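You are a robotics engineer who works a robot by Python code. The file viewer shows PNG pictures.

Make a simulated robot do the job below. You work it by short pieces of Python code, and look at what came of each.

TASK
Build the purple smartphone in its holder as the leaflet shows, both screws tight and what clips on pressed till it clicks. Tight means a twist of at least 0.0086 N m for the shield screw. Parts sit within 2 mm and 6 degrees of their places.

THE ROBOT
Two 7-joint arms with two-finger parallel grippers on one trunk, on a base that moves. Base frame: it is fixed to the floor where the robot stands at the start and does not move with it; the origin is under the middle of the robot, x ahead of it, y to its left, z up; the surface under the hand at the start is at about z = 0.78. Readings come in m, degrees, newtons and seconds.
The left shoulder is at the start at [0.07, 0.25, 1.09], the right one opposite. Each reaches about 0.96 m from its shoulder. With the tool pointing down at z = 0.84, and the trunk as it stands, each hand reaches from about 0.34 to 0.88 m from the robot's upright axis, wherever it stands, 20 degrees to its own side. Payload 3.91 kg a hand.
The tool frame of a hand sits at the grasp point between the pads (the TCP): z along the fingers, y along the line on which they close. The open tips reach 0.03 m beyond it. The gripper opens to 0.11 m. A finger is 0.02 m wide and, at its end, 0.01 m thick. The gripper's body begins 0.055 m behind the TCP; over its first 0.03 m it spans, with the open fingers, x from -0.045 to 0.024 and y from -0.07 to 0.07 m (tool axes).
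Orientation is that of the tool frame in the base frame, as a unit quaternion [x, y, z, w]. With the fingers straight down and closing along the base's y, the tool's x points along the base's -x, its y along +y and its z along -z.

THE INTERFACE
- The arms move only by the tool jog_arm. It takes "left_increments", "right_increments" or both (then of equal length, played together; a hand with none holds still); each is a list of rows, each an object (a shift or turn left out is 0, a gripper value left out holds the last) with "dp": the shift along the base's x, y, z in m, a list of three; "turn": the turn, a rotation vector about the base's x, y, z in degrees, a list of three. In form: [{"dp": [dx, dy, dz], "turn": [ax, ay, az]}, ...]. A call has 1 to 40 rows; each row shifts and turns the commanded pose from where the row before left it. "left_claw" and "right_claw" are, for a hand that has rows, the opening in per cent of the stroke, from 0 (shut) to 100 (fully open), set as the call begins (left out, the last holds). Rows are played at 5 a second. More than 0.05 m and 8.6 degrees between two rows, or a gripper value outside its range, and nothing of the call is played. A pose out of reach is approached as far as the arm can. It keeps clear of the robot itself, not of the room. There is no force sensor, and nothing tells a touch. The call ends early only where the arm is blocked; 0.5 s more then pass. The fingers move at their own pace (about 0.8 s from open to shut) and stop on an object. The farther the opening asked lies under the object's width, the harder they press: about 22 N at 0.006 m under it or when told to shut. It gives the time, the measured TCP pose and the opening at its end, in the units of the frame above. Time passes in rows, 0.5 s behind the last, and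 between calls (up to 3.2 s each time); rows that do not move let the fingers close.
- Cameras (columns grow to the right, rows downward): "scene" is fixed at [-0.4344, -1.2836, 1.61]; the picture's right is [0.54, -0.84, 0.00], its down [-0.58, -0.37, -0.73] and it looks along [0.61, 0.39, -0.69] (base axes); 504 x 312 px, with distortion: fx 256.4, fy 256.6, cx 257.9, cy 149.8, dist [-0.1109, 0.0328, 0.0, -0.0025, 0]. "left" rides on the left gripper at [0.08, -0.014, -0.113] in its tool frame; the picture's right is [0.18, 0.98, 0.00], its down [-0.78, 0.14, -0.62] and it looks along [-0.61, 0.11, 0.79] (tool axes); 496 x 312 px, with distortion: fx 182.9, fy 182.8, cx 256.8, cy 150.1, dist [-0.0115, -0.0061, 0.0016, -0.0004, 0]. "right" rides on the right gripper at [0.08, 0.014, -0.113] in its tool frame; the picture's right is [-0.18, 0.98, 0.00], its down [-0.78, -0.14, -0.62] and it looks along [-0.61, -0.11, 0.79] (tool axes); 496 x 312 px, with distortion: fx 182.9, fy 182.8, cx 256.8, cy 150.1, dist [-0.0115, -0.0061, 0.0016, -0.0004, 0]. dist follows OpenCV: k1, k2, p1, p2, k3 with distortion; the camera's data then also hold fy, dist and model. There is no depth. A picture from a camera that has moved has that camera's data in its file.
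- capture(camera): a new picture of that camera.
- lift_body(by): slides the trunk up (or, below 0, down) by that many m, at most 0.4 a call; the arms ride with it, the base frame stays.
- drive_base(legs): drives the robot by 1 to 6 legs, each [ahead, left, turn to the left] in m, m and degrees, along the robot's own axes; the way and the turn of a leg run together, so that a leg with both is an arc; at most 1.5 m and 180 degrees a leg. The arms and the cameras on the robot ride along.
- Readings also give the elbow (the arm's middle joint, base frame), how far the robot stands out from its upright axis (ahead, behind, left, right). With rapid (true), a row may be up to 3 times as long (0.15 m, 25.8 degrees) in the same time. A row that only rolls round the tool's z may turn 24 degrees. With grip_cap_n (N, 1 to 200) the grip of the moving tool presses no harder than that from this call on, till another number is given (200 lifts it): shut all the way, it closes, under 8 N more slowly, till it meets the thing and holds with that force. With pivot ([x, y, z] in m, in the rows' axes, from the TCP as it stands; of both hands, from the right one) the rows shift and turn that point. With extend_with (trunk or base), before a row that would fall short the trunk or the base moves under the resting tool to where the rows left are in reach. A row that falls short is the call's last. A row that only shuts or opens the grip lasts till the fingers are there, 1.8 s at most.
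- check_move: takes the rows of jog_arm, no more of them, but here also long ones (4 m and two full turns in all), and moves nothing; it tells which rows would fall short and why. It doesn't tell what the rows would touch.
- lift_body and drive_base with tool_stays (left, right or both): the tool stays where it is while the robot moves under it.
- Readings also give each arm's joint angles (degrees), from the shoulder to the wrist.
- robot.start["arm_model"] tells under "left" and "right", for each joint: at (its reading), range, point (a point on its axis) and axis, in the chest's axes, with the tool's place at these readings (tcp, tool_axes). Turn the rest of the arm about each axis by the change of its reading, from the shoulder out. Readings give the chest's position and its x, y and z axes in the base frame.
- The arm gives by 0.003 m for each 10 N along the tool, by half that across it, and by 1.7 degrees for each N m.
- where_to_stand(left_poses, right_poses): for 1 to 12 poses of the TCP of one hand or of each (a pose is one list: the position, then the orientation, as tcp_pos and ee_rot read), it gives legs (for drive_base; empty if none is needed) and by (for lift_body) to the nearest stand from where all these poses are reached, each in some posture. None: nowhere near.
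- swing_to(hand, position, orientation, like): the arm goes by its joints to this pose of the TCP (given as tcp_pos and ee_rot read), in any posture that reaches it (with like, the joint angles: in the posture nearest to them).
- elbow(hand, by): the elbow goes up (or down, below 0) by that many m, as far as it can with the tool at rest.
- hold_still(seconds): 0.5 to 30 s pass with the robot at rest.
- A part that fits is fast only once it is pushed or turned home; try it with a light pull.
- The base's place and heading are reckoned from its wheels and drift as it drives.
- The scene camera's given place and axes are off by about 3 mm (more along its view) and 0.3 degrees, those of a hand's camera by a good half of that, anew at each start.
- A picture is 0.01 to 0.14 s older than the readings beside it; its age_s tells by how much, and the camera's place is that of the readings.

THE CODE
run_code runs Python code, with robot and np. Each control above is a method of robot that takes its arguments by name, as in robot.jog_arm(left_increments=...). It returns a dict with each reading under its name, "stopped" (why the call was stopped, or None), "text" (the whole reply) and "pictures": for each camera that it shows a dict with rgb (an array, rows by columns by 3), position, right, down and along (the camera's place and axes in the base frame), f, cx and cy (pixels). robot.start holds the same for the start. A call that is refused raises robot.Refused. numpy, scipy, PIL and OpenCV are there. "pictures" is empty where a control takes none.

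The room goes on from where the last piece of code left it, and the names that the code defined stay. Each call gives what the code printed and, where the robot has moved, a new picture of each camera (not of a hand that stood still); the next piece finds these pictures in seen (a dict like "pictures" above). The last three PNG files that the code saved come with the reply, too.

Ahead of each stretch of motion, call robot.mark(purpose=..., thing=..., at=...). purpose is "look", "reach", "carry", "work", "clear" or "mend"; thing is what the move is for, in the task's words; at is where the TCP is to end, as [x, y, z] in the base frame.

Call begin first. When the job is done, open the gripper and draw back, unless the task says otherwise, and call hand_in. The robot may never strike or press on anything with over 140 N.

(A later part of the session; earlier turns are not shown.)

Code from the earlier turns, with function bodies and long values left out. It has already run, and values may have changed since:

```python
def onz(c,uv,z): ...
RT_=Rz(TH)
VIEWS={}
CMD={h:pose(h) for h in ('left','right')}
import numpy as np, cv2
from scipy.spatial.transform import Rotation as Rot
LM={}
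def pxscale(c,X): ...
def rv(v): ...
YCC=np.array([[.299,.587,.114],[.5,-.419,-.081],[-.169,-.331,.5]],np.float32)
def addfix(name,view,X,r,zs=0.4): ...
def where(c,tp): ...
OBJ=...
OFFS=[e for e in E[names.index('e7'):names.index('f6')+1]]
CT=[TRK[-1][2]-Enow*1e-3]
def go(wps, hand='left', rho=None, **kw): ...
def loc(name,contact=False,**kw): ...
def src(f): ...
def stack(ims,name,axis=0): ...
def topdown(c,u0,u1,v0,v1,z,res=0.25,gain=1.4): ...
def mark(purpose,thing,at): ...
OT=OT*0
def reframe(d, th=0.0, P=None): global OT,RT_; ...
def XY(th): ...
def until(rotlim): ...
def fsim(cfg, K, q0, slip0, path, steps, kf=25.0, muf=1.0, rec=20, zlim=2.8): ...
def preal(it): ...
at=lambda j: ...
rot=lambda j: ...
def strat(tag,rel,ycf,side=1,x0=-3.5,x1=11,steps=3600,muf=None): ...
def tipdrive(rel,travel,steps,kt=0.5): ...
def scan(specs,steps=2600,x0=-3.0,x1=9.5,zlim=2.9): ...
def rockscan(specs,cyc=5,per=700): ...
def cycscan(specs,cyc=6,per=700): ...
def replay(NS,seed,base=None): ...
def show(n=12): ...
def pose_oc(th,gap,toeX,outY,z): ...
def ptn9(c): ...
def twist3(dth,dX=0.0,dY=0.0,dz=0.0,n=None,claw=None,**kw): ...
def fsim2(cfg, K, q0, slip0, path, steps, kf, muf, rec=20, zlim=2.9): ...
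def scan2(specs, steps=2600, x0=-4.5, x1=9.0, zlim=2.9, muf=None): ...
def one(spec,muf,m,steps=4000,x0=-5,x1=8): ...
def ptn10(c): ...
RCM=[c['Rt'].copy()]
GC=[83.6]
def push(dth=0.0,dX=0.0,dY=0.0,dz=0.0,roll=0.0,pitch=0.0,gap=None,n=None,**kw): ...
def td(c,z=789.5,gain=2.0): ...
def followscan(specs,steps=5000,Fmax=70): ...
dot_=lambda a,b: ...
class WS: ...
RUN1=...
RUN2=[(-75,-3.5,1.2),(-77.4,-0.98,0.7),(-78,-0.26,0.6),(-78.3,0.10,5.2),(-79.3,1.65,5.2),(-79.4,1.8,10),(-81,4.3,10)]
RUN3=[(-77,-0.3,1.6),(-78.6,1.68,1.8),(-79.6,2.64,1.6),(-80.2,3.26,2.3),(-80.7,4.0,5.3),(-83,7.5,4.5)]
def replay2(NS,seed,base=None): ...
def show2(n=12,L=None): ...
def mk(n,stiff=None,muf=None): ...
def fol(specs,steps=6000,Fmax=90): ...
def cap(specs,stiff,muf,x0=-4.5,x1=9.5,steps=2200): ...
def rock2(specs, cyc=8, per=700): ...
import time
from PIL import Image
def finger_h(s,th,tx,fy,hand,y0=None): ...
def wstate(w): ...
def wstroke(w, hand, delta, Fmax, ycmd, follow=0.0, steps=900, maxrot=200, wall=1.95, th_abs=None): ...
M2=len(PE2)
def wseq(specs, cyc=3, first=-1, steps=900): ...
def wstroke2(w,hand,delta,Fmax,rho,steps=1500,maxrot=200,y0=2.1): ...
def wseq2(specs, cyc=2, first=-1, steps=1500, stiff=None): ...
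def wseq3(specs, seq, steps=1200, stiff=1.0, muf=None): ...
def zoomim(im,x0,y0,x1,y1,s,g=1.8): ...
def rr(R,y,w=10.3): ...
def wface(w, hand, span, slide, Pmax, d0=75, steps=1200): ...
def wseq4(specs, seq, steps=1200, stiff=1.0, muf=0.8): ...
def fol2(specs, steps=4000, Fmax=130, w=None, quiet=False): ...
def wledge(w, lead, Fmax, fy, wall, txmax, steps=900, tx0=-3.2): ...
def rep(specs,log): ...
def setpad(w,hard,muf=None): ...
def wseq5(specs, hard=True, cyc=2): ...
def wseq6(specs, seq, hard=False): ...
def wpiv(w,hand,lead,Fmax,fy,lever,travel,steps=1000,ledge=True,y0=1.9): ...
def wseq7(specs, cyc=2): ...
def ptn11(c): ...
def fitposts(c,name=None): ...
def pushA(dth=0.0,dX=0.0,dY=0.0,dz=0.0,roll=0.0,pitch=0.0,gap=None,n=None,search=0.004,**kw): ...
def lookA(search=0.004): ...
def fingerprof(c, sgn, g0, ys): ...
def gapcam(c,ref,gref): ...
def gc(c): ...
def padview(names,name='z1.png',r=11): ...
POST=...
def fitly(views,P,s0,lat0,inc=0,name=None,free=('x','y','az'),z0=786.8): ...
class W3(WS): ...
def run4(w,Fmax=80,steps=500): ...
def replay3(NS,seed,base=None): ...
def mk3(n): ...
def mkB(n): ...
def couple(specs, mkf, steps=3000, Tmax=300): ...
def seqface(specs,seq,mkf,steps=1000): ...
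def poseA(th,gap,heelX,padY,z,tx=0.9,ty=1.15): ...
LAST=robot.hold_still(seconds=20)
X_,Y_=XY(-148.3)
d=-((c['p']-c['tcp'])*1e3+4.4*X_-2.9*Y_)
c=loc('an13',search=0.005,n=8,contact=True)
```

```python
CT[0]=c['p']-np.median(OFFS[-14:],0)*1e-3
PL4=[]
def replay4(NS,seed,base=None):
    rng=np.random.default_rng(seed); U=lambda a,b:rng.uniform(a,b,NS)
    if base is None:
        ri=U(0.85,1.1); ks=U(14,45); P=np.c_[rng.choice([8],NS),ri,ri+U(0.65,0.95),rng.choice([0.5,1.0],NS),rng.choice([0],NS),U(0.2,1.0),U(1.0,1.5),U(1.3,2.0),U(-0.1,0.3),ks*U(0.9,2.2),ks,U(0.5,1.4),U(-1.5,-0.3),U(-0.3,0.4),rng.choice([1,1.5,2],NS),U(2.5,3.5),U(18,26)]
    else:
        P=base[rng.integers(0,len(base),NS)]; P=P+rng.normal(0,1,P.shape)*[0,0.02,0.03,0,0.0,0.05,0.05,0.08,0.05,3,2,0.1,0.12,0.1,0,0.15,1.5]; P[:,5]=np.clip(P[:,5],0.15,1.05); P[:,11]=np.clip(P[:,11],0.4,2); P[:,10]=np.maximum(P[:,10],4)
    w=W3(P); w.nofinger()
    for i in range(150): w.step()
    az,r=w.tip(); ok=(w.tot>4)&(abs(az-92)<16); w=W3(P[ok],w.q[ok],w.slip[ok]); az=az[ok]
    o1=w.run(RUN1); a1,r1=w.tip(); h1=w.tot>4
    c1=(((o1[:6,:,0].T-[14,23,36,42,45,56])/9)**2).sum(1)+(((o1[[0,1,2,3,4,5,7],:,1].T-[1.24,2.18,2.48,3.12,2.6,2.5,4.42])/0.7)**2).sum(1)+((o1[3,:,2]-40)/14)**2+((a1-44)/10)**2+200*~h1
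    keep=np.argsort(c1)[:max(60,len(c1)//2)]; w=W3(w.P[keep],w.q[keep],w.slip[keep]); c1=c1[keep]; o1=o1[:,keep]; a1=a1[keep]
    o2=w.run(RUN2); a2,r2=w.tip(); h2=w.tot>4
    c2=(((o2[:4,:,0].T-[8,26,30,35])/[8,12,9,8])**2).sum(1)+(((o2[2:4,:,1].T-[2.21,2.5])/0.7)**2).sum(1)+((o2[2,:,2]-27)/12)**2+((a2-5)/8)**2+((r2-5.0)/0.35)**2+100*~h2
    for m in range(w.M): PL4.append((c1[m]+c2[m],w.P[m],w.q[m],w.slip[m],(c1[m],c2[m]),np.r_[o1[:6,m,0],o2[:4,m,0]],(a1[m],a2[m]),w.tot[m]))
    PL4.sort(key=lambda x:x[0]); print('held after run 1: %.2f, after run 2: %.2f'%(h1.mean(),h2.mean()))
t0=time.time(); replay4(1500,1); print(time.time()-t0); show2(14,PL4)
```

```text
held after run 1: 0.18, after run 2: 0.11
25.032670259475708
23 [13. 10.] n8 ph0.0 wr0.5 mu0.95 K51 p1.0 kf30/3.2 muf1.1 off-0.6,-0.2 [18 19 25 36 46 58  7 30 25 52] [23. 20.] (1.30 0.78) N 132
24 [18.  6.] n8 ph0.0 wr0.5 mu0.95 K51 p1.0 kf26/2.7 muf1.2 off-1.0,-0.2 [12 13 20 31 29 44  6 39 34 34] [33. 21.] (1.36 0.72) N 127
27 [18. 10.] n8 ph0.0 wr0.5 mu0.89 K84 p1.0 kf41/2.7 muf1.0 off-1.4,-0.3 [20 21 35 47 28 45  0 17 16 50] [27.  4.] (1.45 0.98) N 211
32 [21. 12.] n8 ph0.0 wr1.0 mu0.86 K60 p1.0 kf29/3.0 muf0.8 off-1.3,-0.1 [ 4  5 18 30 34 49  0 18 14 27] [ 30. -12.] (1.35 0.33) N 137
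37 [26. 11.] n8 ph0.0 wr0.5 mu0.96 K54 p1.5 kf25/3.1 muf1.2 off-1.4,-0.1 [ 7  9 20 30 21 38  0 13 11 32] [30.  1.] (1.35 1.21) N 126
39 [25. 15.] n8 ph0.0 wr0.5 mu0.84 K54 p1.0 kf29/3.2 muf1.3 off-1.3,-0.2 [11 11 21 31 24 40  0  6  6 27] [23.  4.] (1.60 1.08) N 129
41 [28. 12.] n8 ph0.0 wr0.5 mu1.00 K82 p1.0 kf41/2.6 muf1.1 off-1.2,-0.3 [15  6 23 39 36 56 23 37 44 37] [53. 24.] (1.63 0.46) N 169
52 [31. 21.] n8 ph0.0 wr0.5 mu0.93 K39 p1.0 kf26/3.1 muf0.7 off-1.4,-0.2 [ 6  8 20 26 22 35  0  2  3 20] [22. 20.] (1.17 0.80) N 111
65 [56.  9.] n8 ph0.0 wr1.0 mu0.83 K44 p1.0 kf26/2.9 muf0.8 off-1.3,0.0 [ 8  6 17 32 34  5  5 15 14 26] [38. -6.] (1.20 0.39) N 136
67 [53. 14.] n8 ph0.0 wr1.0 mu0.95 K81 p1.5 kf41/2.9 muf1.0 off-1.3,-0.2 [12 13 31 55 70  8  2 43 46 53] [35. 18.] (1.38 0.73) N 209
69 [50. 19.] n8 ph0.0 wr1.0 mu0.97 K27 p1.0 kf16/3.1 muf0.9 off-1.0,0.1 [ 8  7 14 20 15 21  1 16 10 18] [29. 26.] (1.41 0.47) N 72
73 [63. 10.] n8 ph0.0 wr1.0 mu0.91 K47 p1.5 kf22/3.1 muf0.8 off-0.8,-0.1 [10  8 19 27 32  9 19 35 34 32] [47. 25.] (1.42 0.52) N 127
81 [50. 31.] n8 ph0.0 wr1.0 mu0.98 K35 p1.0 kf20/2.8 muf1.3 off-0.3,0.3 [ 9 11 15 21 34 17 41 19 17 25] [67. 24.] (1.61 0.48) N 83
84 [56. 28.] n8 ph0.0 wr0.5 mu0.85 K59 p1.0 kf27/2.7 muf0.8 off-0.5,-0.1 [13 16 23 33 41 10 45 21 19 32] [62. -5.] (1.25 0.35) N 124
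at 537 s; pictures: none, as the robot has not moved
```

```python
t0=time.time(); replay4(1500,2,base=np.array([x[1] for x in PL4[:12]])); replay4(1200,3,base=np.array([x[1] for x in PL4[:40]])); show2(8,PL4)
L4=[x for x in PL4 if x[7]>10 and -10<x[6][1]<16][:40]; P4=np.array([x[1] for x in L4]); q4=np.array([x[2] for x in L4]); s4=np.array([x[3] for x in L4])
def mkC(n): return W3(np.concatenate([P4]*n),np.concatenate([q4]*n),np.concatenate([s4]*n))
w=mkC(1); w.nofinger(); w.step(); print([np.percentile(v,[15,50,85]).round(2) for v in wstate(w)])
r=run4(w,95); print('ledge push 95 N: rot',np.percentile(r[4],[15,50,85]).round(0),'F',np.percentile(r[3],[15,50,85]).round(0),'freed',(w.tot<1).sum()); print(time.time()-t0)
```

```text
held after run 1: 0.90, after run 2: 0.76
held after run 1: 0.90, after run 2: 0.94
13 [9. 4.] n8 ph0.0 wr0.5 mu1.05 K46 p1.0 kf30/3.3 muf0.8 off-1.1,-0.2 [12 17 30 34 35 49  7 38 31 34] [34. -5.] (1.10 0.38) N 126
13 [8. 6.] n8 ph0.0 wr0.5 mu1.05 K51 p1.0 kf26/3.5 muf0.8 off-0.9,-0.3 [15 18 29 38 36 51 11 44 38 38] [35. -3.] (1.08 0.36) N 133
14 [11.  3.] n8 ph0.0 wr0.5 mu1.01 K46 p1.0 kf32/3.0 muf0.6 off-1.0,-0.3 [18 22 35 36 37 49  8 37 30 35] [34. -5.] (1.22 0.32) N 121
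14 [7. 8.] n8 ph0.0 wr0.5 mu1.02 K55 p1.0 kf34/3.3 muf1.0 off-1.0,-0.0 [14 19 27 40 41 55  8 42 38 42] [33. 19.] (1.28 0.79) N 142
15 [10.  5.] n8 ph0.0 wr0.5 mu0.95 K87 p1.0 kf39/2.4 muf0.7 off-1.2,-0.1 [19 20 33 47 34 50  0 30 27 44] [30.  4.] (1.43 0.99) N 211
15 [9. 6.] n8 ph0.0 wr0.5 mu0.99 K52 p1.0 kf35/3.2 muf1.2 off-0.9,-0.0 [16 21 26 40 47 60  3 28 25 39] [27. 19.] (1.03 1.01) N 155
16 [8. 8.] n8 ph0.0 wr0.5 mu1.01 K50 p1.0 kf30/3.4 muf1.2 off-1.0,-0.2 [14 18 30 38 37 50  9 45 40 38] [34. 20.] (1.23 0.80) N 134
16 [12.  4.] n8 ph0.0 wr0.5 mu0.91 K48 p1.0 kf24/3.3 muf0.8 off-0.8,-0.3 [14 16 23 34 34 47  9 39 32 35] [33. -5.] (1.16 0.35) N 119
[array([ 9.62, 12.05, 20.57]), array([1.1 , 1.24, 1.48]), array([0.34, 0.44, 0.99])]
ledge push 95 N: rot [ 5. 12. 66.] F [35. 42. 49.] freed 0
52.07933235168457
at 537 s; pictures: none, as the robot has not moved
```

```python
def seqcw(specs,mkf,n=3):
    S=np.repeat(np.array(specs,float),M2,0); w=mkf(len(specs)); w.nofinger(); w.step(); Fr=w.tot<1; log=[]
    for k in range(n):
        f,mx,ro,mp=wpiv(w,1,S[:,0],S[:,1],S[:,2],S[:,3],9,ledge=False); live=~Fr; Fr|=f; log.append((Fr.copy(),mx,ro,mp,live,wstate(w)))
    rep(specs,log)
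sp=[(d,80,fy,lv) for d in (5,20,35,50) for fy,lv in ((-20,25),(-20,12))]
t0=time.time()
for f_ in (mkC,mk,mkB): seqcw(sp,f_); print()
print(time.time()-t0)
```

```text
(5, 80, -20, 25) 0 r-8 F80 (1.26,0.8) | 0 r-0 F80 (1.27,0.8) | 0 r-0 F80 (1.28,0.8)
(5, 80, -20, 12) 4 r-3 F79 (1.37,0.7) | 5 r-0 F80 (1.38,0.9) | 6 r-0 F80 (1.37,0.9)
(20, 80, -20, 25) 0 r-13 F80 (1.31,0.7) | 1 r-36 F80 (1.34,0.5) | 2 r-39 F80 (1.33,0.5)
(20, 80, -20, 12) 0 r-47 F80 (1.19,0.5) | 0 r-38 F80 (1.35,0.4) | 2 r-44 F80 (1.30,0.4)
(35, 80, -20, 25) 0 r-53 F80 (1.28,0.5) | 2 r-43 F80 (1.44,0.5) | 4 r-45 F79 (1.46,0.4)
(35, 80, -20, 12) 6 r-60 F72 (1.31,0.4) | 11 r-50 F79 (1.32,0.6) | 11 r-45 F80 (1.27,0.5)
(50, 80, -20, 25) 7 r-68 F74 (1.40,0.5) | 18 r-45 F76 (1.24,0.4) | 20 r-23 F64 (1.21,0.4)
(50, 80, -20, 12) 11 r-3 F79 (1.17,0.3) | 14 r-0 F80 (1.14,0.3) | 14 r-0 F80 (1.12,0.3)

(5, 80, -20, 25) 0 r-1 F80 (1.35,0.5) | 0 r-0 F80 (1.36,0.5) | 0 r-0 F80 (1.35,0.6)
(5, 80, -20, 12) 0 r-13 F80 (1.35,0.5) | 0 r-15 F80 (1.31,0.4) | 1 r-11 F80 (1.27,0.5)
(20, 80, -20, 25) 0 r-25 F80 (1.35,0.4) | 0 r-26 F80 (1.28,0.4) | 0 r-29 F80 (1.17,0.4)
(20, 80, -20, 12) 0 r-31 F80 (1.32,0.4) | 0 r-32 F80 (1.32,0.4) | 0 r-30 F80 (1.29,0.4)
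(35, 80, -20, 25) 0 r-38 F80 (1.33,0.5) | 0 r-47 F80 (1.24,0.4) | 0 r-40 F80 (1.30,0.5)
(35, 80, -20, 12) 0 r-60 F80 (1.29,0.5) | 0 r-60 F80 (1.29,0.4) | 1 r-60 F80 (1.28,0.4)
(50, 80, -20, 25) 1 r-60 F80 (1.29,0.4) | 1 r-59 F78 (1.30,0.4) | 1 r-58 F78 (1.30,0.4)
(50, 80, -20, 12) 0 r-66 F74 (1.32,0.4) | 0 r-1 F77 (1.30,0.4) | 0 r-0 F78 (1.33,0.4)

(5, 80, -20, 25) 1 r-6 F67 (1.59,0.3) | 1 r-0 F70 (1.59,0.3) | 1 r-0 F70 (1.60,0.3)
(5, 80, -20, 12) 3 r-13 F64 (1.58,0.4) | 6 r-7 F66 (1.57,0.3) | 6 r-1 F65 (1.59,0.3)
(20, 80, -20, 25) 4 r-27 F70 (1.58,0.3) | 5 r-29 F69 (1.55,0.3) | 6 r-30 F68 (1.52,0.3)
(20, 80, -20, 12) 5 r-32 F67 (1.55,0.3) | 5 r-35 F67 (1.53,0.3) | 5 r-30 F67 (1.49,0.3)
(35, 80, -20, 25) 2 r-36 F68 (1.54,0.3) | 4 r-36 F69 (1.48,0.3) | 4 r-30 F68 (1.50,0.3)
(35, 80, -20, 12) 5 r-58 F61 (1.52,0.3) | 7 r-54 F61 (1.52,0.3) | 7 r-60 F64 (1.52,0.3)
(50, 80, -20, 25) 3 r-60 F63 (1.54,0.3) | 3 r-30 F78 (1.55,0.3) | 3 r-28 F76 (1.56,0.3)
(50, 80, -20, 12) 1 r-31 F77 (1.56,0.3) | 1 r-0 F80 (1.55,0.3) | 1 r-0 F80 (1.55,0.3)

27.20708394050598
at 537 s; pictures: none, as the robot has not moved
```

```python
t0=time.time()
w=mkC(1); w.nofinger(); w.step(); st=wstate(w)
def onset(w,px,py,ang,Fmax=200,steps=2500,lim=8):
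    w.nofinger(); F=np.zeros(w.M); q0=w.q.copy(); on=np.full(w.M,np.nan)
    def E(q,ex,ey,tot):
        r=ex*px+ey*py; D=ex*np.cos(np.radians(ang))+ey*np.sin(np.radians(ang)); f=F*(tot>1); return np.c_[f[:,None]*D,f*(r[:,0]*D[:,1]-r[:,1]*D[:,0])]
    for it in range(steps):
        F[:]=np.clip(F+0.1-40*abs(w.dq[:,2]),0,Fmax)*np.isnan(on); w.step(E); on=np.where(np.isnan(on)&((abs(np.degrees(w.q[:,2]-q0[:,2]))>lim)|(w.tot<1)),F,on)
    return on
on=onset(mkC(1),2.0,-0.5,100)
for m in np.argsort(st[0]): print('s %.0f c (%.2f %.2f) N %.0f K %.0f onset %.0f'%(st[0][m],st[1][m],st[2][m],w.tot[m],P4[m,9],on[m]),end=' | ' if m%2 else '\n')
print(); sp=[(0,4,a,180) for a in (-30,0,20,40)]+[(0,2.3,a,180) for a in (0,20)]+[(0,4,a,180) for a in (180,140)]+[(2.0,-0.5,a,180) for a in (100,70,50)]+[(1.6,0.6,a,180) for a in (-90,-50)]
_=fol2(sp,w=mkC(len(sp)),steps=3500,Fmax=130); print(time.time()-t0)
```

```text
s 9 c (1.10 0.39) N 108 K 46 onset 15
s 9 c (1.10 0.38) N 126 K 46 onset 14
s 9 c (1.10 0.38) N 122 K 51 onset 17 | s 9 c (1.09 0.37) N 119 K 48 onset 15
s 9 c (1.26 0.34) N 115 K 48 onset 14
s 9 c (1.11 0.35) N 129 K 52 onset 17 | s 10 c (1.16 0.35) N 119 K 48 onset 15
s 10 c (1.19 0.32) N 122 K 46 onset 15
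s 10 c (1.22 0.32) N 121 K 46 onset 13
s 10 c (1.17 0.36) N 120 K 50 onset 15
s 10 c (1.09 0.36) N 135 K 56 onset 18 | s 10 c (1.11 0.34) N 126 K 45 onset 14
s 10 c (1.08 0.36) N 133 K 51 onset 18 | s 10 c (1.11 0.37) N 123 K 43 onset 13 | s 10 c (1.19 0.34) N 128 K 51 onset 16
s 10 c (1.04 0.36) N 141 K 53 onset 19 | s 10 c (1.21 0.33) N 120 K 44 onset 13 | s 11 c (1.08 0.36) N 138 K 55 onset 19 | s 11 c (0.71 0.50) N 147 K 42 onset 28
s 12 c (1.13 0.34) N 131 K 52 onset 18
s 12 c (1.22 0.30) N 141 K 56 onset 16
s 17 c (1.39 1.02) N 211 K 84 onset 10 | s 18 c (1.44 1.03) N 202 K 83 onset 10
s 18 c (1.46 0.99) N 216 K 89 onset 10 | s 18 c (1.47 1.04) N 202 K 83 onset 10
s 19 c (1.53 1.03) N 209 K 88 onset 10 | s 19 c (1.47 0.98) N 224 K 91 onset 10 | s 19 c (1.48 0.96) N 192 K 82 onset 5 | s 19 c (1.43 0.99) N 211 K 87 onset 1 | s 20 c (1.45 0.92) N 204 K 86 onset 0
s 20 c (1.43 0.98) N 221 K 87 onset 4 | s 20 c (1.46 0.99) N 224 K 90 onset 3 | s 20 c (1.41 0.97) N 220 K 84 onset 0
s 21 c (1.48 0.94) N 208 K 87 onset 0
s 21 c (1.43 0.95) N 216 K 83 onset 0 | s 22 c (1.46 1.00) N 203 K 80 onset 0
s 22 c (1.50 0.97) N 231 K 92 onset 0
s 23 c (1.53 0.93) N 193 K 77 onset 2 | s 27 c (1.50 0.68) N 204 K 88 onset 0 | s 34 c (1.57 0.54) N 202 K 90 onset 2 | 
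(0, 4, -30, 180) freed 0 Fmax [50. 57. 60.] rot out None stuck rot -177 c (1.05,0.39)
(0, 4, 0, 180) freed 17 Fmax [48. 54. 59.] rot out [-180. -180. -180.] stuck rot -178 c (0.67,0.44)
(0, 4, 20, 180) freed 40 Fmax [50. 59. 63.] rot out [-180.  -94.  -62.] 
(0, 4, 40, 180) freed 40 Fmax [56. 67. 76.] rot out [-95. -84. -50.] 
(0, 2.3, 0, 180) freed 19 Fmax [72. 88. 96.] rot out [-87. -81. -75.] stuck rot -166 c (1.13,0.82)
(0, 2.3, 20, 180) freed 40 Fmax [ 81.  96. 103.] rot out [-96. -93. -54.] 
(0, 4, 180, 180) freed 0 Fmax [58. 73. 93.] rot out None stuck rot 179 c (0.38,0.03)
(0, 4, 140, 180) freed 0 Fmax [54. 62. 77.] rot out None stuck rot 178 c (1.35,0.08)
(2.0, -0.5, 100, 180) freed 0 Fmax [59. 70. 92.] rot out None stuck rot 171 c (1.76,-0.34)
(2.0, -0.5, 70, 180) freed 22 Fmax [71. 79. 85.] rot out [180. 180. 180.] stuck rot 174 c (2.01,-0.53)
(2.0, -0.5, 50, 180) freed 40 Fmax [62. 76. 85.] rot out [179. 180. 180.] 
(1.6, 0.6, -90, 180) freed 0 Fmax [ 78.  88. 100.] rot out None stuck rot -178 c (1.13,0.15)
(1.6, 0.6, -50, 180) freed 0 Fmax [70. 79. 83.] rot out None stuck rot -180 c (1.36,0.37)
16.695534467697144
at 537 s; pictures: none, as the robot has not moved
```

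```python
def run5(w,th=33,Y=2.5,Fmax=85,steps=450):
    o=np.ones(w.M); tx=-2.0*o; w.wall=Y*o; a0=w.q[:,2].copy(); t0=np.full(w.M,np.nan); t45=t0.copy(); mx=0*o
    for it in range(steps):
        w.finger_h(np.radians(th)*o,tx,-10*o,-1,y0=Y*o if it==0 else None); w.step(); F=dot_(w.Ff,w.Xv); mx=np.maximum(mx,F)
        t0=np.where(np.isnan(t0)&(F>3),tx,t0); t45=np.where(np.isnan(t45)&(F>43),tx,t45); tx=tx+np.clip((Fmax-F)*0.002,-0.012,0.012)
    w.nofinger()
    for i in range(80): w.step()
    return t0,t45,tx,mx,np.degrees(w.q[:,2]-a0)
PL5=[]
def replay5(NS,seed,base,sc=1.0):
    rng=np.random.default_rng(seed)
    P=base[rng.integers(0,len(base),NS)]; P=P+sc*rng.normal(0,1,P.shape)*[0,0.03,0.04,0.04,0.02,0.05,0.07,0.08,0.05,8,3,0.1,0.12,0.1,0.08,0.25,1.5]; P[:,5]=np.clip(P[:,5],0.3,1.2); P[:,11]=np.clip(P[:,11],0.5,1.6); P[:,10]=np.maximum(P[:,10],8); P[:,14]=np.clip(P[:,14],1,2); P[:,15]=np.clip(P[:,15],0.8,3.5); P[:,3]=np.clip(P[:,3],0.3,1.05)
    w=W3(P); w.nofinger()
    for i in range(150): w.step()
    az,r=w.tip(); ok=(w.tot>4)&(abs(az-92)<18); w=W3(P[ok],w.q[ok],w.slip[ok])
    o1=w.run(RUN1); a1,r1=w.tip(); h1=w.tot>4
    c1=(((o1[:6,:,0].T-[14,23,36,42,45,56])/10)**2).sum(1)+(((o1[[0,1,2,3,4,5,7],:,1].T-[1.24,2.18,2.48,3.12,2.6,2.5,4.42])/0.7)**2).sum(1)+((o1[3,:,2]-40)/14)**2+((a1-42)/10)**2+200*~h1
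    keep=np.argsort(c1)[:max(60,len(c1)*2//3)]; w=W3(w.P[keep],w.q[keep],w.slip[keep]); c1=c1[keep]; o1=o1[:,keep]; a1=a1[keep]
    o2=w.run(RUN2); a2,r2=w.tip(); h2=w.tot>4
    c2=(((o2[:4,:,0].T-[8,26,30,35])/[8,12,10,10])**2).sum(1)+(((o2[2:4,:,1].T-[2.21,2.5])/0.7)**2).sum(1)+((o2[2,:,2]-27)/12)**2+((a2-9)/8)**2+((r2-5.1)/0.35)**2+100*~h2
    o3=w.run(RUN3); a3,r3=w.tip(); h3=w.tot>4
    c3=(((o3[:3,:,0].T-[3,21,47])/[7,8,9])**2).sum(1)+((a3-2)/7)**2+100*~h3
    t0,t45,t9,mx,ro=run5(w); a4,_=w.tip(); t0=np.nan_to_num(t0,nan=5); t45=np.nan_to_num(t45,nan=5)
    c4=np.minimum(((t9-t0-1.2)/0.35)**2+((t9-t45-0.3)/0.25)**2+((t9-0.75)/0.5)**2+((a4-2)/9)**2+((85-mx)/8)**2,40+0.5*(85-mx).clip(0))+100*(w.tot<4)
    for m in range(w.M): PL5.append((c1[m]+c2[m]+c3[m]+c4[m],w.P[m],w.q[m],w.slip[m],(c1[m],c2[m],c3[m],c4[m]),np.r_[o1[:6,m,0],o2[:4,m,0],o3[:4,m,0],mx[m],ro[m]],(a1[m],a2[m],a3[m],a4[m]),w.tot[m]))
    PL5.sort(key=lambda x:x[0])
t0=time.time(); B_=np.array([x[1] for x in PL4[:150]]); B_[:,15]=2.0; B_=np.r_[B_,B_*np.r_[np.ones(9),1.3,1.15,np.ones(6)]]
replay5(1200,1,B_,1.3); show2(6,PL5); print(); replay5(900,2,np.array([x[1] for x in PL5[:20]])); show2(8,PL5); print(time.time()-t0)
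```

```text
78 [10.  4.  5. 59.] n8 ph0.0 wr0.4 mu0.97 K56 p1.0 kf27/2.1 muf0.7 off-1.2,-0.3 [14 15 29 41 30 45  6 36 31 39  6 29 42 59 47 17] [ 36.  -2. -11.   3.] (1.35 0.19) N 125
78 [11.  5.  5. 58.] n8 ph0.0 wr0.6 mu1.07 K56 p1.0 kf28/2.2 muf0.8 off-1.3,-0.2 [11 14 28 40 29 43  5 28 30 37  4 30 44 58 48 21] [ 37.  -2. -10.   7.] (1.33 0.11) N 129
79 [ 9.  6.  9. 55.] n8 ph-0.0 wr0.5 mu0.97 K59 p1.0 kf32/1.9 muf0.8 off-1.2,-0.3 [14 14 29 41 35 53  4 37 33 44  6 32 50 68 55 18] [ 33.  -3. -16.  -1.] (1.36 0.31) N 130
79 [ 6.  7. 14. 53.] n8 ph0.0 wr0.5 mu0.95 K62 p1.0 kf33/1.7 muf0.8 off-1.1,-0.2 [12 17 32 42 36 55  6 40 36 41  6 33 49 68 59 39] [ 34.  -4. -21.  11.] (1.62 0.07) N 128
79 [14.  6.  1. 59.] n8 ph0.0 wr0.5 mu0.84 K71 p1.0 kf33/2.7 muf0.9 off-1.5,-0.2 [13 18 29 39 25 41  0 14 17 36  6 25 43 61 46 70] [32.  6. -0. 58.] (2.26 -0.29) N 110
80 [ 9.  7. 10. 53.] n8 ph-0.0 wr0.5 mu0.89 K71 p1.0 kf34/2.0 muf0.7 off-1.2,-0.3 [19 21 37 45 34 52  3 37 35 43  5 34 53 74 59 21] [ 33.  -4. -17.   1.] (1.39 0.21) N 148

68 [ 8.  4.  2. 53.] n8 ph0.0 wr0.5 mu0.81 K86 p1.0 kf38/2.7 muf0.6 off-1.4,-0.1 [16 23 36 48 31 50  0 18 28 43  8 31 52 73 58 66] [35.  6.  2. 57.] (2.21 -0.25) N 137
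73 [ 9.  6.  7. 51.] n8 ph-0.0 wr0.5 mu1.04 K57 p1.0 kf34/2.4 muf0.6 off-1.3,-0.3 [14 14 30 41 34 54  3 33 29 46  5 30 47 69 62 17] [ 33.  -3. -15.  -1.] (1.32 0.30) N 143
75 [ 7.  5.  9. 54.] n8 ph0.0 wr0.4 mu0.86 K93 p1.0 kf39/1.9 muf0.8 off-1.1,0.1 [16 19 31 45 35 51  2 32 29 45  7 40 62 83 57 66] [31.  4.  3. 57.] (2.19 -0.26) N 132
75 [11.  6.  6. 52.] n8 ph-0.0 wr0.6 mu1.15 K62 p1.0 kf27/2.8 muf0.9 off-1.3,-0.3 [14 18 29 48 28 43  6 33 31 47  4 30 45 57 60 32] [ 37.  -3. -12.  15.] (1.43 -0.12) N 143
75 [ 8.  5.  6. 56.] n8 ph0.0 wr0.4 mu0.99 K67 p1.0 kf31/2.1 muf0.6 off-1.3,-0.4 [13 15 30 45 32 50  3 33 31 45  4 33 48 67 54 17] [ 34.  -2. -11.   3.] (1.32 0.17) N 151
75 [10.  5.  7. 54.] n8 ph0.0 wr0.5 mu0.99 K65 p1.0 kf28/2.6 muf0.6 off-1.2,-0.3 [ 9 12 24 39 31 47  4 33 27 40  8 36 49 62 58 20] [ 34.  -2. -10.   5.] (1.31 0.10) N 140
75 [11.  5.  4. 56.] n8 ph0.1 wr0.6 mu1.10 K64 p1.0 kf25/2.0 muf0.8 off-1.3,-0.3 [11 14 28 43 28 44  5 35 31 41  6 31 45 58 53 20] [37. -1. -8.  8.] (1.29 0.08) N 137
76 [11.  4.  1. 61.] n8 ph0.0 wr0.5 mu0.86 K63 p1.1 kf28/2.9 muf1.1 off-1.2,-0.4 [16 18 31 38 29 44  0 26 21 35  5 29 45 62 44 71] [31.  4. -1. 58.] (2.26 -0.30) N 100
60.532150745391846
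at 537 s; pictures: none, as the robot has not moved
```

```python
p0,R0=CMD['left']
p,R=poseA(-158,22.0,3.2,3.0,799.0); mark('mend','the wedged shield screw',p-[0,0,0.012])
X_,Y_=XY(-148)
go([(p0+[0,0,0.012]+0.001*Y_,R0,0.01)],quiet=True)
go([(p,R,0.008)],claw=22.4/1.104,quiet=True,hold=1); GC[0]=22.2
c=loc('an14',search=0.005); ptn11(c)
```

```text
pose [ 691.86 -401.69  824.88] sd [0.06 0.08 0.12] n 24 rms px 0.51 d_read [ 0.79 -1.64 -0.14  0.03  0.01  0.12] bad [('deco2', [1.9, 0.4]), ('scrB', [0.9, 0.2]), ('scrD', [-0.1, -0.9]), ('ped1', [0.0, -2.1]), ('ped2', [-0.1, -1.2])]
  act-cmd [-0.53  0.64 -5.1 ] deg [-0.46 -0.72  0.31] yaw 22.30 tool z [ 0.0057 -0.0325 -0.9995] TIP [ 692.03 -402.66  794.89]
  off-mean [-0.53  0.64 -5.1 ]
theta -157.7 | heel X 3.13 toe X 23.73 pad1 Y 2.52 z 794.04 | anchor (686.6,-389.5) z 793.23 north -379.0 gap 0.022 tilt X 0.40 Y 1.85 q7 -77.5
at 539 s; pictures: scene, left
```

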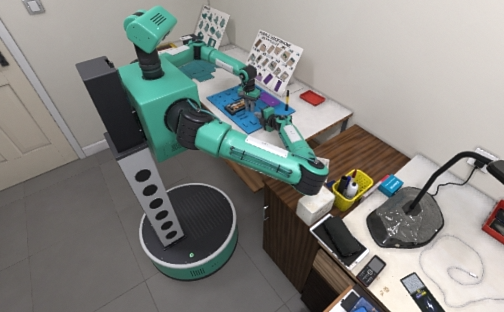

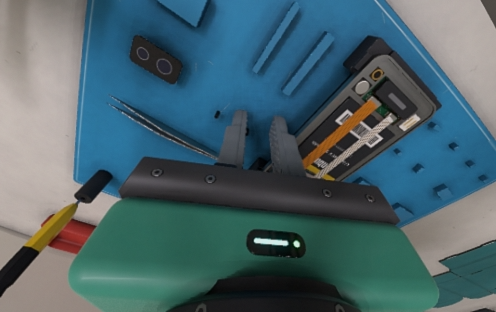

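```python
CT[0]=c['p']-np.median(OFFS[-14:],0)*1e-3; RCM[0]=c['R'].copy(); DR0=(c['p']-c['tcp'])*1e3
c=pushA(dz=-6.4,pitch=-0.5,roll=-0.7,dX=-0.5,dY=0.3,n=4)
```

```text
theta -157.8 | heel X 4.29 toe X 24.89 pad1 Y 1.84 z 788.22 | anchor (685.3,-389.3) z 787.83 north -378.8 gap 0.022 tilt X 1.02 Y 0.90 q7 -77.8
  held: twist 0.09 roll 0.25 pitch 0.11 | lag X -1.3 Y 0.5 z -0.8 | grip 1 dread [ 0.3 -0.6 -0.1] yaw vs read 0.13 n 25 None
at 541 s; pictures: scene, left
```

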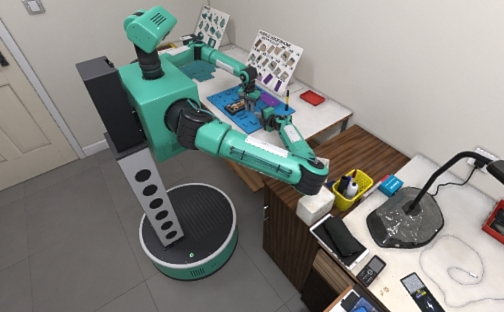

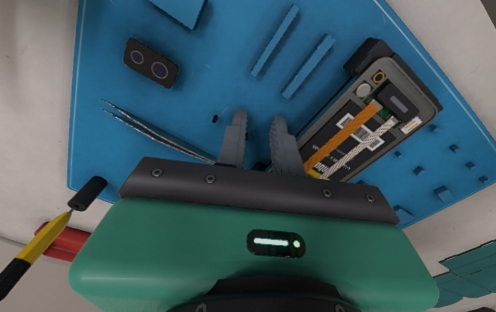

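```python
c=pushA(dX=-0.8,dY=0.5,dz=-0.6)
```

```text
theta -157.8 | heel X 3.65 toe X 24.25 pad1 Y 2.79 z 787.61 | anchor (686.3,-389.9) z 787.19 north -379.4 gap 0.022 tilt X 1.07 Y 0.97 q7 -77.9
  held: twist 0.12 roll 0.18 pitch 0.17 | lag X -1.4 Y 0.1 z -0.7 | grip 1 dread [ 0.7 -0.2  0.7] yaw vs read 0.10 n 24 None
at 541 s; pictures: scene
```

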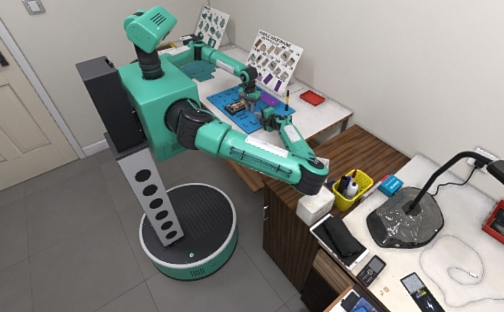

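```python
c=pushA(dz=-22.5,dY=-2.0,roll=0.75,pitch=-1.05,n=7)
```

```text
theta -157.8 | heel X 3.61 toe X 24.21 pad1 Y 2.98 z 786.75 | anchor (686.4,-390.0) z 786.32 north -379.5 gap 0.0221 tilt X 0.88 Y 0.98 q7 -78.5
  held: twist 0.15 roll 0.92 pitch -1.07 | lag X -1.5 Y -2.1 z -22.4 | grip 0 dread [ 1.1  1.4 -0.6] yaw vs read 0.07 n 24 None
at 543 s; pictures: scene
```

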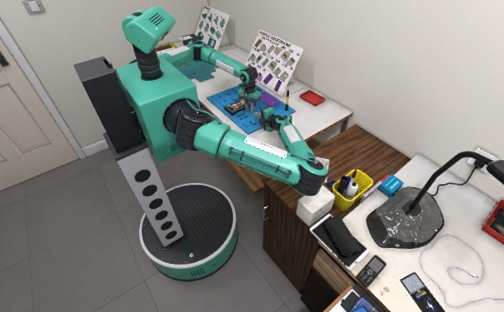

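```python
c=pushA(dth=10.8,dX=-5.5,dY=1.0,roll=0.15,pitch=0.35,n=5)
```

```text
theta -149.0 | heel X 0.01 toe X 20.61 pad1 Y 2.06 z 786.99 | anchor (687.1,-391.2) z 786.35 north -379.7 gap 0.0216 tilt X 0.92 Y 1.49 q7 -70.1
  held: twist 2.11 roll 0.60 pitch -0.69 | lag X -4.9 Y -1.0 z -22.5 | grip 2 dread [ 0.   1.5 -0.4] yaw vs read 0.05 n 25 None
at 544 s; pictures: scene, left
```

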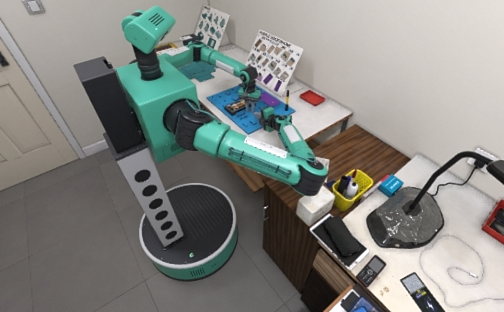

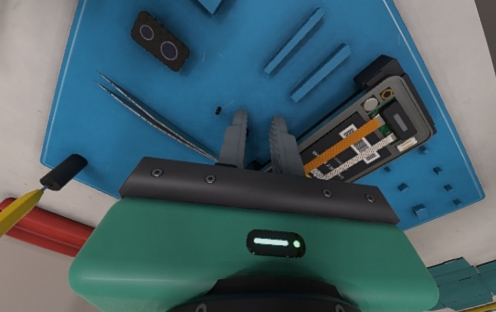

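```python
def frameXY(c):
    X=c['R'][:,0]*[1,1,0]; X/=np.linalg.norm(X); return X,np.array([-X[1],X[0],0])
def turnA(c,dth,Lx,Py=0.0,Lz=None,tx=0.9,ty=1.2,dtw=0.0,dXa=0.0,gap=None,n=None,kp=0.8,**kw):
    # turn the hand about the post by dth; Lx: lag along X; Py: lag along Y beyond the press's own share; dtw: extra twist
    X,Y=frameXY(c); lag0=-c['off']; Lz=lag0[2] if Lz is None else Lz; p0,R0=CMD['left']; pa=c['p']*1e3; P=np.r_[POST[:2],0]
    Lc=abs(Lz)*0.09*np.array([-0.57,0.82,0]); n=n or max(2,int(np.ceil(abs(dth)/2.5)))
    held=Rot.from_matrix(RCM[0]@c['R'].T).as_rotvec(degrees=True); hx,hy=held@X,held@Y
    hx+=kp*(ty-np.degrees(c['R'][:,2]@Y)); hy+=-kp*(tx-np.degrees(c['R'][:,2]@X))-0.1*(Lx-lag0@X)
    wps=[]; h0=held
    for k in range(1,n+1):
        f=k/n; Q=rv([0,0,dth*f]); Xk,Yk=Q@X,Q@Y
        lagk=(1-f)*(Q@(lag0-Lc)+Lc)+f*(Lc+Lx*Xk+Py*Yk+[0,0,Lz]); pk=Q@(pa-P)+P+f*dXa*Xk+lagk
        hk=(1-f)*(Q@h0)+f*(hx*Xk+hy*Yk+[0,0,held[2]+dtw]); Rk=rv(hk)@Q@c['R']
        wps.append((p0+(pk-pa-lag0)*1e-3,Rk@RCM[0].T@R0))
    if gap is not None: GC[0]=gap
    go(wps,quiet=True,claw=None if gap is None else gap/1.104,**kw); RCM[0]=Rk
    return lookA()
c=turnA(c,9,-9.0,Py=0.5,Lz=-24,dtw=0.5)
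```

```text
theta -140.8 | heel X 0.08 toe X 20.68 pad1 Y 2.08 z 787.02 | anchor (685.2,-394.3) z 786.50 north -382.1 gap 0.0217 tilt X 0.99 Y 1.21 q7 -61.9
  held: twist 3.40 roll 0.65 pitch -0.19 | lag X -9.1 Y -1.8 z -24.1 | grip 2 dread [ 0.6  0.2 -1. ] yaw vs read 0.05 n 22 None
at 545 s; pictures: scene, left
```

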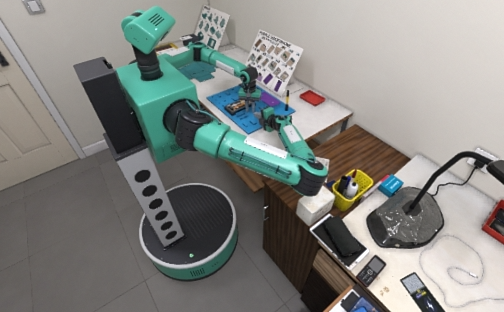

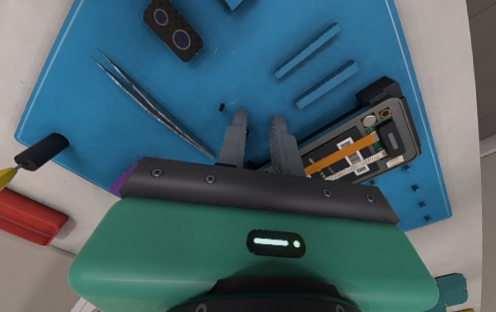

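```python
c=turnA(c,12,-8.0,Py=0.5,Lz=-23)
```

```text
theta -129.2 | heel X 0.37 toe X 20.97 pad1 Y 1.96 z 787.00 | anchor (683.0,-398.9) z 786.45 north -386.2 gap 0.022 tilt X 0.89 Y 1.25 q7 -49.6
  held: twist 3.80 roll 0.60 pitch -0.32 | lag X -8.8 Y -1.2 z -23.0 | grip 1 dread [ 0.9  0.8 -0.4] yaw vs read 0.09 n 20 None
at 547 s; pictures: scene, left
```

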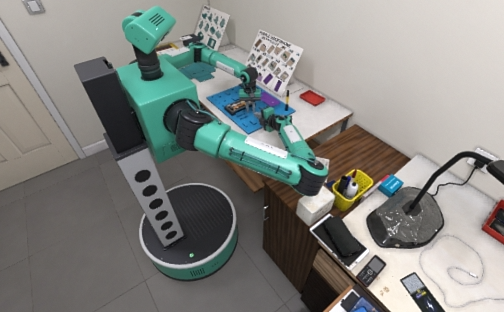

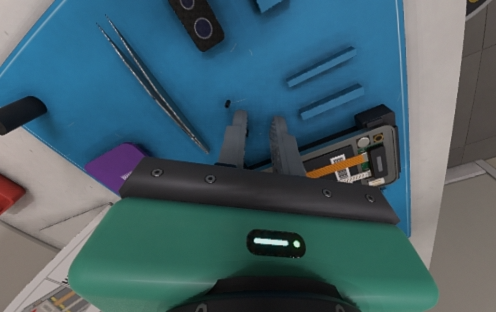

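```python
c=turnA(c,13,-6.0,Py=1.0,Lz=-21,dtw=-0.3)
```

```text
theta -115.9 | heel X 1.33 toe X 21.93 pad1 Y 1.13 z 787.18 | anchor (681.2,-405.4) z 786.57 north -392.7 gap 0.0218 tilt X 1.69 Y 1.40 q7 -36.4
  held: twist 3.20 roll 0.38 pitch 0.19 | lag X -7.5 Y 0.1 z -21.1 | grip 1 dread [ 0.3 -0.4  0.7] yaw vs read 0.27 n 15 None
at 548 s; pictures: scene, left
```

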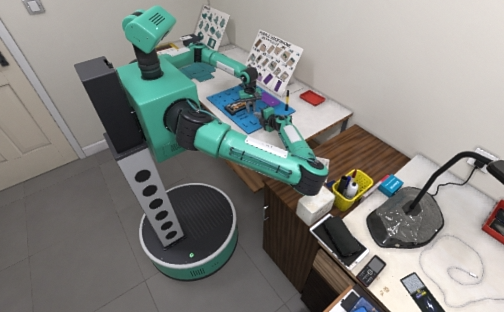

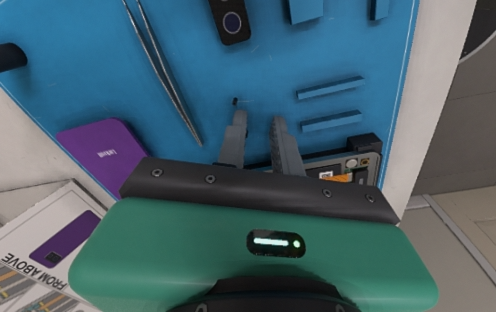

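```python
c=pushA(dth=-4.0,dX=7.5,pitch=-1.0,n=3)
c=pushA(dz=24.0,dX=1.5,dY=2.0,pitch=1.0,roll=-0.5,dth=0.4,n=8)
```

```text
theta -116.9 | heel X 2.10 toe X 22.70 pad1 Y 0.93 z 786.99 | anchor (681.0,-405.6) z 786.47 north -392.9 gap 0.0215 tilt X 2.22 Y 1.21 q7 -37.5
  held: twist 0.18 roll 0.57 pitch -0.30 | lag X -0.3 Y 0.3 z -21.0 | grip 3 dread [ 0.5 -0.4  0.7] yaw vs read 0.23 n 15 None
theta -116.6 | heel X 4.40 toe X 25.00 pad1 Y 2.22 z 791.29 | anchor (680.5,-408.1) z 790.72 north -395.4 gap 0.0222 tilt X 1.44 Y 1.30 q7 -36.1
  held: twist 0.33 roll -0.02 pitch -0.08 | lag X -1.6 Y 1.3 z -1.3 | grip 0 dread [-0.6  0.4  1.3] yaw vs read 0.20 n 15 None
at 551 s; pictures: scene, left
```

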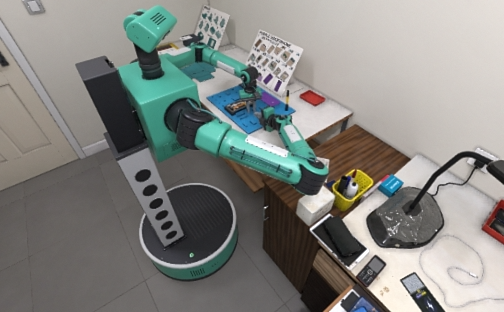

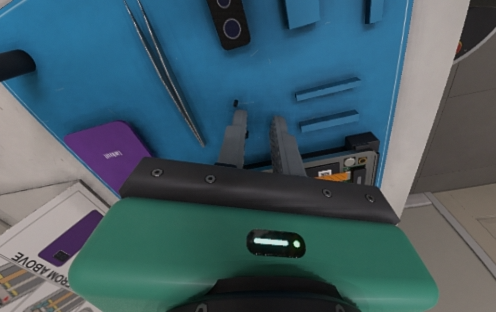

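```python
L5=[x for x in PL5 if x[7]>10][:40]; P5=np.array([x[1] for x in L5]); q5=np.array([x[2] for x in L5]); s5=np.array([x[3] for x in L5])
# put them back into today's well (before the modelled ledge push)
def mkD(n,sc=1.0):
    P=np.concatenate([P5]*n).copy(); P[:,16]=-70; P[:,7]=1.45; P[:,8]=0.7; P[:,9]*=sc; w=W3(P); w.nofinger()
    for i in range(120): w.step()
    return w
def wfollow(w,d0,F,y0,span,lever=15,ky=5.0,steps=2600,wall=1.9):
    o=np.ones(w.M); s0=w.q[:,2]+np.pi/2; th0=s0-np.radians(90+d0*o); a=w.q[:,2]; T=w.q[:,:2]+np.c_[-np.sin(a),np.cos(a)]*(w.P[:,6]/2+3.6)[:,None]; tx=T[:,0]*np.cos(th0)+T[:,1]*np.sin(th0)-1.0
    w.wall=wall*o; mx=0*o; free=w.tot<1; w.zlim=2.9; w.bh[:,12]=[6,4]; dth=np.radians(span)/steps*o; Fx=0*o; at=np.full(w.M,np.nan); lost=o<0
    for it in range(steps):
        fy=ky*(2.1-w.yf)+ky*(y0-2.1)*np.clip(Fx/F,0,1)
        w.finger_h(th0-dth*it,tx,fy,1,y0=2.1*o if it==0 else None); w.step(); Fx=dot_(w.Ff,w.Xv)
        mx=np.where(free,mx,np.maximum(mx,Fx)); new=~free&(w.tot<1); at[new]=np.degrees(dth*it)[new]; free|=new; tx=tx+np.minimum(np.clip((F-Fx)*0.002,-0.015,0.015),lever*dth)*(tx<7); lost|=(tx>5)&~free
    w.nofinger()
    for i in range(100): w.step()
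    return free|(w.tot<1),mx,np.degrees(w.q[:,2]+np.pi/2-s0),at,lost
def seqf(specs,mkf):
    S=np.repeat(np.array(specs,float),M2,0); w=mkf(len(specs)); w.nofinger(); w.step(); f,mx,ro,at,lost=wfollow(w,S[:,0],S[:,1],S[:,2],S[:,3],wall=S[:,4]); st=wstate(w)
    for j,sp in enumerate(specs):
        s=slice(j*M2,(j+1)*M2); n=~f[s]; print(sp,'freed %d at %s, slipped %d'%(f[s].sum(),np.nanpercentile(at[s],[15,50,85]).round(0) if np.isfinite(at[s]).any() else None,(lost[s]&n).sum()),('stuck r%.0f (%.2f,%.2f)'%(np.median(ro[s][n]),np.median(st[1][s][n]),np.median(st[2][s][n]))) if n.any() else '')
sp=[(20,F,y0,170,1.9) for F in (50,65,80) for y0 in (-3,2,5,8)]
t0=time.time(); seqf(sp,mkD); print(); seqf(sp,lambda n:mkD(n,1.35)); print(); seqf(sp,mk); print(time.time()-t0)
```

```text
(20, 50, -3, 170, 1.9) freed 2 at [88. 90. 91.], slipped 34 stuck r-123 (1.30,0.46)
(20, 50, 2, 170, 1.9) freed 38 at [43. 45. 46.], slipped 0 stuck r-69 (1.31,0.48)
(20, 50, 5, 170, 1.9) freed 38 at [37. 40. 42.], slipped 0 stuck r-69 (1.30,0.48)
(20, 50, 8, 170, 1.9) freed 39 at [33. 36. 37.], slipped 0 stuck r-32 (1.49,1.18)
(20, 65, -3, 170, 1.9) freed 18 at [49. 50. 55.], slipped 22 stuck r-84 (1.45,0.45)
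(20, 65, 2, 170, 1.9) freed 23 at [41. 43. 45.], slipped 17 stuck r-45 (1.54,0.51)
(20, 65, 5, 170, 1.9) freed 23 at [36. 38. 40.], slipped 17 stuck r-44 (1.58,0.58)
(20, 65, 8, 170, 1.9) freed 24 at [30. 33. 36.], slipped 16 stuck r-23 (1.65,1.18)
(20, 80, -3, 170, 1.9) freed 19 at [27. 33. 50.], slipped 21 stuck r-23 (1.71,1.05)
(20, 80, 2, 170, 1.9) freed 10 at [24. 26. 42.], slipped 30 stuck r-45 (1.59,0.51)
(20, 80, 5, 170, 1.9) freed 8 at [24. 31. 38.], slipped 32 stuck r-27 (1.59,0.61)
(20, 80, 8, 170, 1.9) freed 10 at [20. 21. 35.], slipped 30 stuck r-24 (1.62,1.21)

(20, 50, -3, 170, 1.9) freed 0 at None, slipped 19 stuck r-46 (1.44,0.45)
(20, 50, 2, 170, 1.9) freed 4 at [45. 45. 45.], slipped 10 stuck r-46 (1.47,0.68)
(20, 50, 5, 170, 1.9) freed 6 at [41. 44. 50.], slipped 14 stuck r-24 (1.64,0.80)
(20, 50, 8, 170, 1.9) freed 11 at [39. 43. 50.], slipped 20 stuck r-24 (1.62,0.99)
(20, 65, -3, 170, 1.9) freed 0 at None, slipped 39 stuck r-46 (1.52,0.45)
(20, 65, 2, 170, 1.9) freed 21 at [41. 44. 45.], slipped 17 stuck r-44 (1.52,0.56)
(20, 65, 5, 170, 1.9) freed 21 at [37. 40. 42.], slipped 17 stuck r-23 (1.68,1.10)
(20, 65, 8, 170, 1.9) freed 21 at [35. 36. 39.], slipped 17 stuck r-21 (1.69,1.12)
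(20, 80, -3, 170, 1.9) freed 1 at [47. 47. 47.], slipped 39 stuck r-45 (1.60,0.48)
(20, 80, 2, 170, 1.9) freed 4 at [42. 42. 44.], slipped 36 stuck r-20 (1.74,0.49)
(20, 80, 5, 170, 1.9) freed 4 at [40. 40. 41.], slipped 36 stuck r-19 (1.73,0.55)
(20, 80, 8, 170, 1.9) freed 4 at [37. 38. 39.], slipped 36 stuck r-20 (1.70,1.07)

(20, 50, -3, 170, 1.9) freed 0 at None, slipped 40 stuck r-50 (1.26,0.39)
(20, 50, 2, 170, 1.9) freed 0 at None, slipped 40 stuck r-42 (1.19,0.40)
(20, 50, 5, 170, 1.9) freed 1 at [27. 27. 27.], slipped 39 stuck r-36 (1.17,0.42)
(20, 50, 8, 170, 1.9) freed 3 at [24. 29. 36.], slipped 37 stuck r-34 (1.12,0.41)
(20, 65, -3, 170, 1.9) freed 0 at None, slipped 40 stuck r-78 (1.23,0.38)
(20, 65, 2, 170, 1.9) freed 0 at None, slipped 40 stuck r-59 (1.19,0.41)
(20, 65, 5, 170, 1.9) freed 1 at [22. 22. 22.], slipped 39 stuck r-58 (1.12,0.43)
(20, 65, 8, 170, 1.9) freed 5 at [18. 19. 22.], slipped 35 stuck r-55 (1.05,0.42)
(20, 80, -3, 170, 1.9) freed 2 at [55. 55. 55.], slipped 38 stuck r-71 (1.22,0.38)
(20, 80, 2, 170, 1.9) freed 0 at None, slipped 40 stuck r-55 (1.19,0.39)
(20, 80, 5, 170, 1.9) freed 2 at [21. 21. 22.], slipped 38 stuck r-54 (1.18,0.39)
(20, 80, 8, 170, 1.9) freed 4 at [19. 20. 24.], slipped 36 stuck r-36 (1.17,0.43)
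31.58127498626709
at 551 s; pictures: none, as the robot has not moved
```

```python
def poseB(th,gap,toeX,padY,z,tx=-0.9,ty=2.0): return poseA(th,gap,toeX-20.6,padY,z,tx,ty)
p0,R0=CMD['left']; p,R=poseB(-88,13.0,-4.5,2.6,800.0); mark('mend','the wedged shield screw',p-[0,0,0.012])
go([(p0+[0,0,0.011],R0,0.01)],quiet=True)
go([(p,R)],claw=13.3/1.104,quiet=True,hold=1); GC[0]=13.0
c=loc('cw1',search=0.005,n=8); ptn11(c); print(fitposts(c).round(2))
def tdp(views,name='z3.png',gain=1.6,z=789.3):
    ims=[]
    for cc in views:
        P=POST; im=topdown(cc,P[0]-8,P[0]+8,P[1]-8,P[1]+8,z,res=0.035,gain=gain); Q=lambda x,y:(int((P[1]+8-y)/0.035),int((P[0]+8-x)/0.035))
        for r_ in (1.8,5.2): cv2.circle(im,Q(*P[:2]),int(r_/0.035),(0,255,0),1)
        for a in range(0,360,30): cv2.line(im,Q(*(P[:2]+6.2*XY(a)[0][:2])),Q(*(P[:2]+(7.6 if a%90==0 else 6.9)*XY(a)[0][:2])),(255,255,0),1)
        g=cc['gap']*500; cv2.polylines(im,[np.array([Q(*where(cc,[x,0.25-g-y,29])[:2]) for x,y in ((5,0),(10.3,0),(10.3,4.5),(5,4.5))])],False,(0,255,255),1); ims.append(im)
    stack(ims,name,axis=1)
tdp([c])
```

```text
pose [ 701.54 -389.76  829.56] sd [0.16 0.11 0.16] n 10 rms px 0.59 d_read [ 0.66 -1.07 -0.28 -0.06 -0.04  0.29] bad [('ped1', [1.3, -0.8]), ('ped2', [0.9, 0.4]), ('Afped1', [1.2, 0.3]), ('Afped4', [-1.2, 0.2])]
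  act-cmd [-0.82  1.32 -1.4 ] deg [-0.32 -0.06  0.39] yaw 92.40 tool z [ 0.0353  0.0116 -0.9993] TIP [ 702.6  -389.41  799.58]
  off-mean [-2.7   0.51 -0.12]
theta -87.6 | heel X -26.31 toe X -5.71 pad1 Y 2.17 z 798.61 | anchor (692.7,-389.8) z 798.02 north -379.4 gap 0.0134 tilt X -0.58 Y 2.05 q7 -8.6
[[0.28 0.07]
 [0.36 0.42]]
at 553 s; pictures: scene, left, z3.png
```

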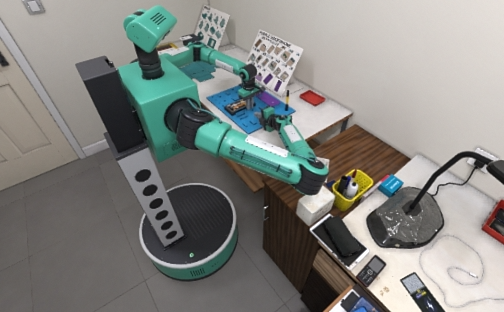

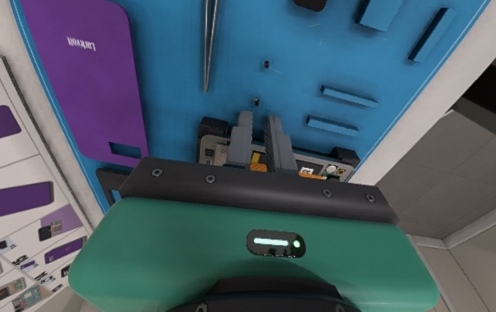

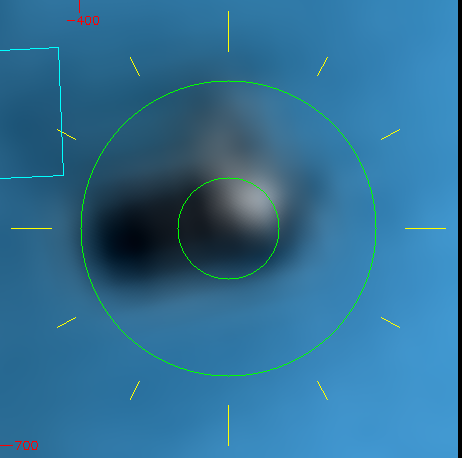

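```python
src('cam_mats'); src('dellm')
def auto2(view,pre,n=22,r=4.0,excl=('batt','flex','spk')):
    c=VIEWS[view]; g=cv2.GaussianBlur(c['f32']@YCC[0],(0,0),0.8); m=(1-cv2.dilate(c['mask'],np.ones((9,9),np.uint8))).astype(np.uint8); m[:6]=0; m[:,:6]=0; m[:,-6:]=0
    pts=cv2.goodFeaturesToTrack(g,300,0.01,9,mask=m,blockSize=5).reshape(-1,2); cnt={}; out=[]
    for uv in pts:
        best=None
        for k,(a,b,cc,d,z) in OBJ.items():
            X=onz(c,uv,z*1e-3)*1e3
            if a-1.5<X[0]<b+1.5 and cc-1.5<X[1]<d+1.5 and (best is None or z>best[1][2]): best=(k,X)
        if best is None or best[0] in excl or cnt.get(best[0],0)>=(6 if best[0] in('phone','fped') else 4): continue
        if abs(np.linalg.det(pxscale(c,best[1]*1e-3)))<0.3: continue
        cnt[best[0]]=cnt.get(best[0],0)+1; n_='%s%s%d'%(pre,best[0],cnt[best[0]]); addfix(n_,view,best[1],r,zs=1.0); LM[n_]['sig']=0.1; c['obs'].pop(n_); out.append(n_)
        if len(out)>=n: break
    print('auto',cnt); return out
c['p']=c['p']-np.array([0.3,0.22,0])*1e-3; print(fitposts(c).round(2))
```

```text
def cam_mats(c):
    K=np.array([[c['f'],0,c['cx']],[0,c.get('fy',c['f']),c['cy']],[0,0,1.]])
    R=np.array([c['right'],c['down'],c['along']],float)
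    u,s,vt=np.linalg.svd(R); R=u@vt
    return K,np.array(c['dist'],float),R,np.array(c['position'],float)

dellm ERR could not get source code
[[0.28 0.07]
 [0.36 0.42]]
at 553 s; pictures: none, as the robot has not moved
```

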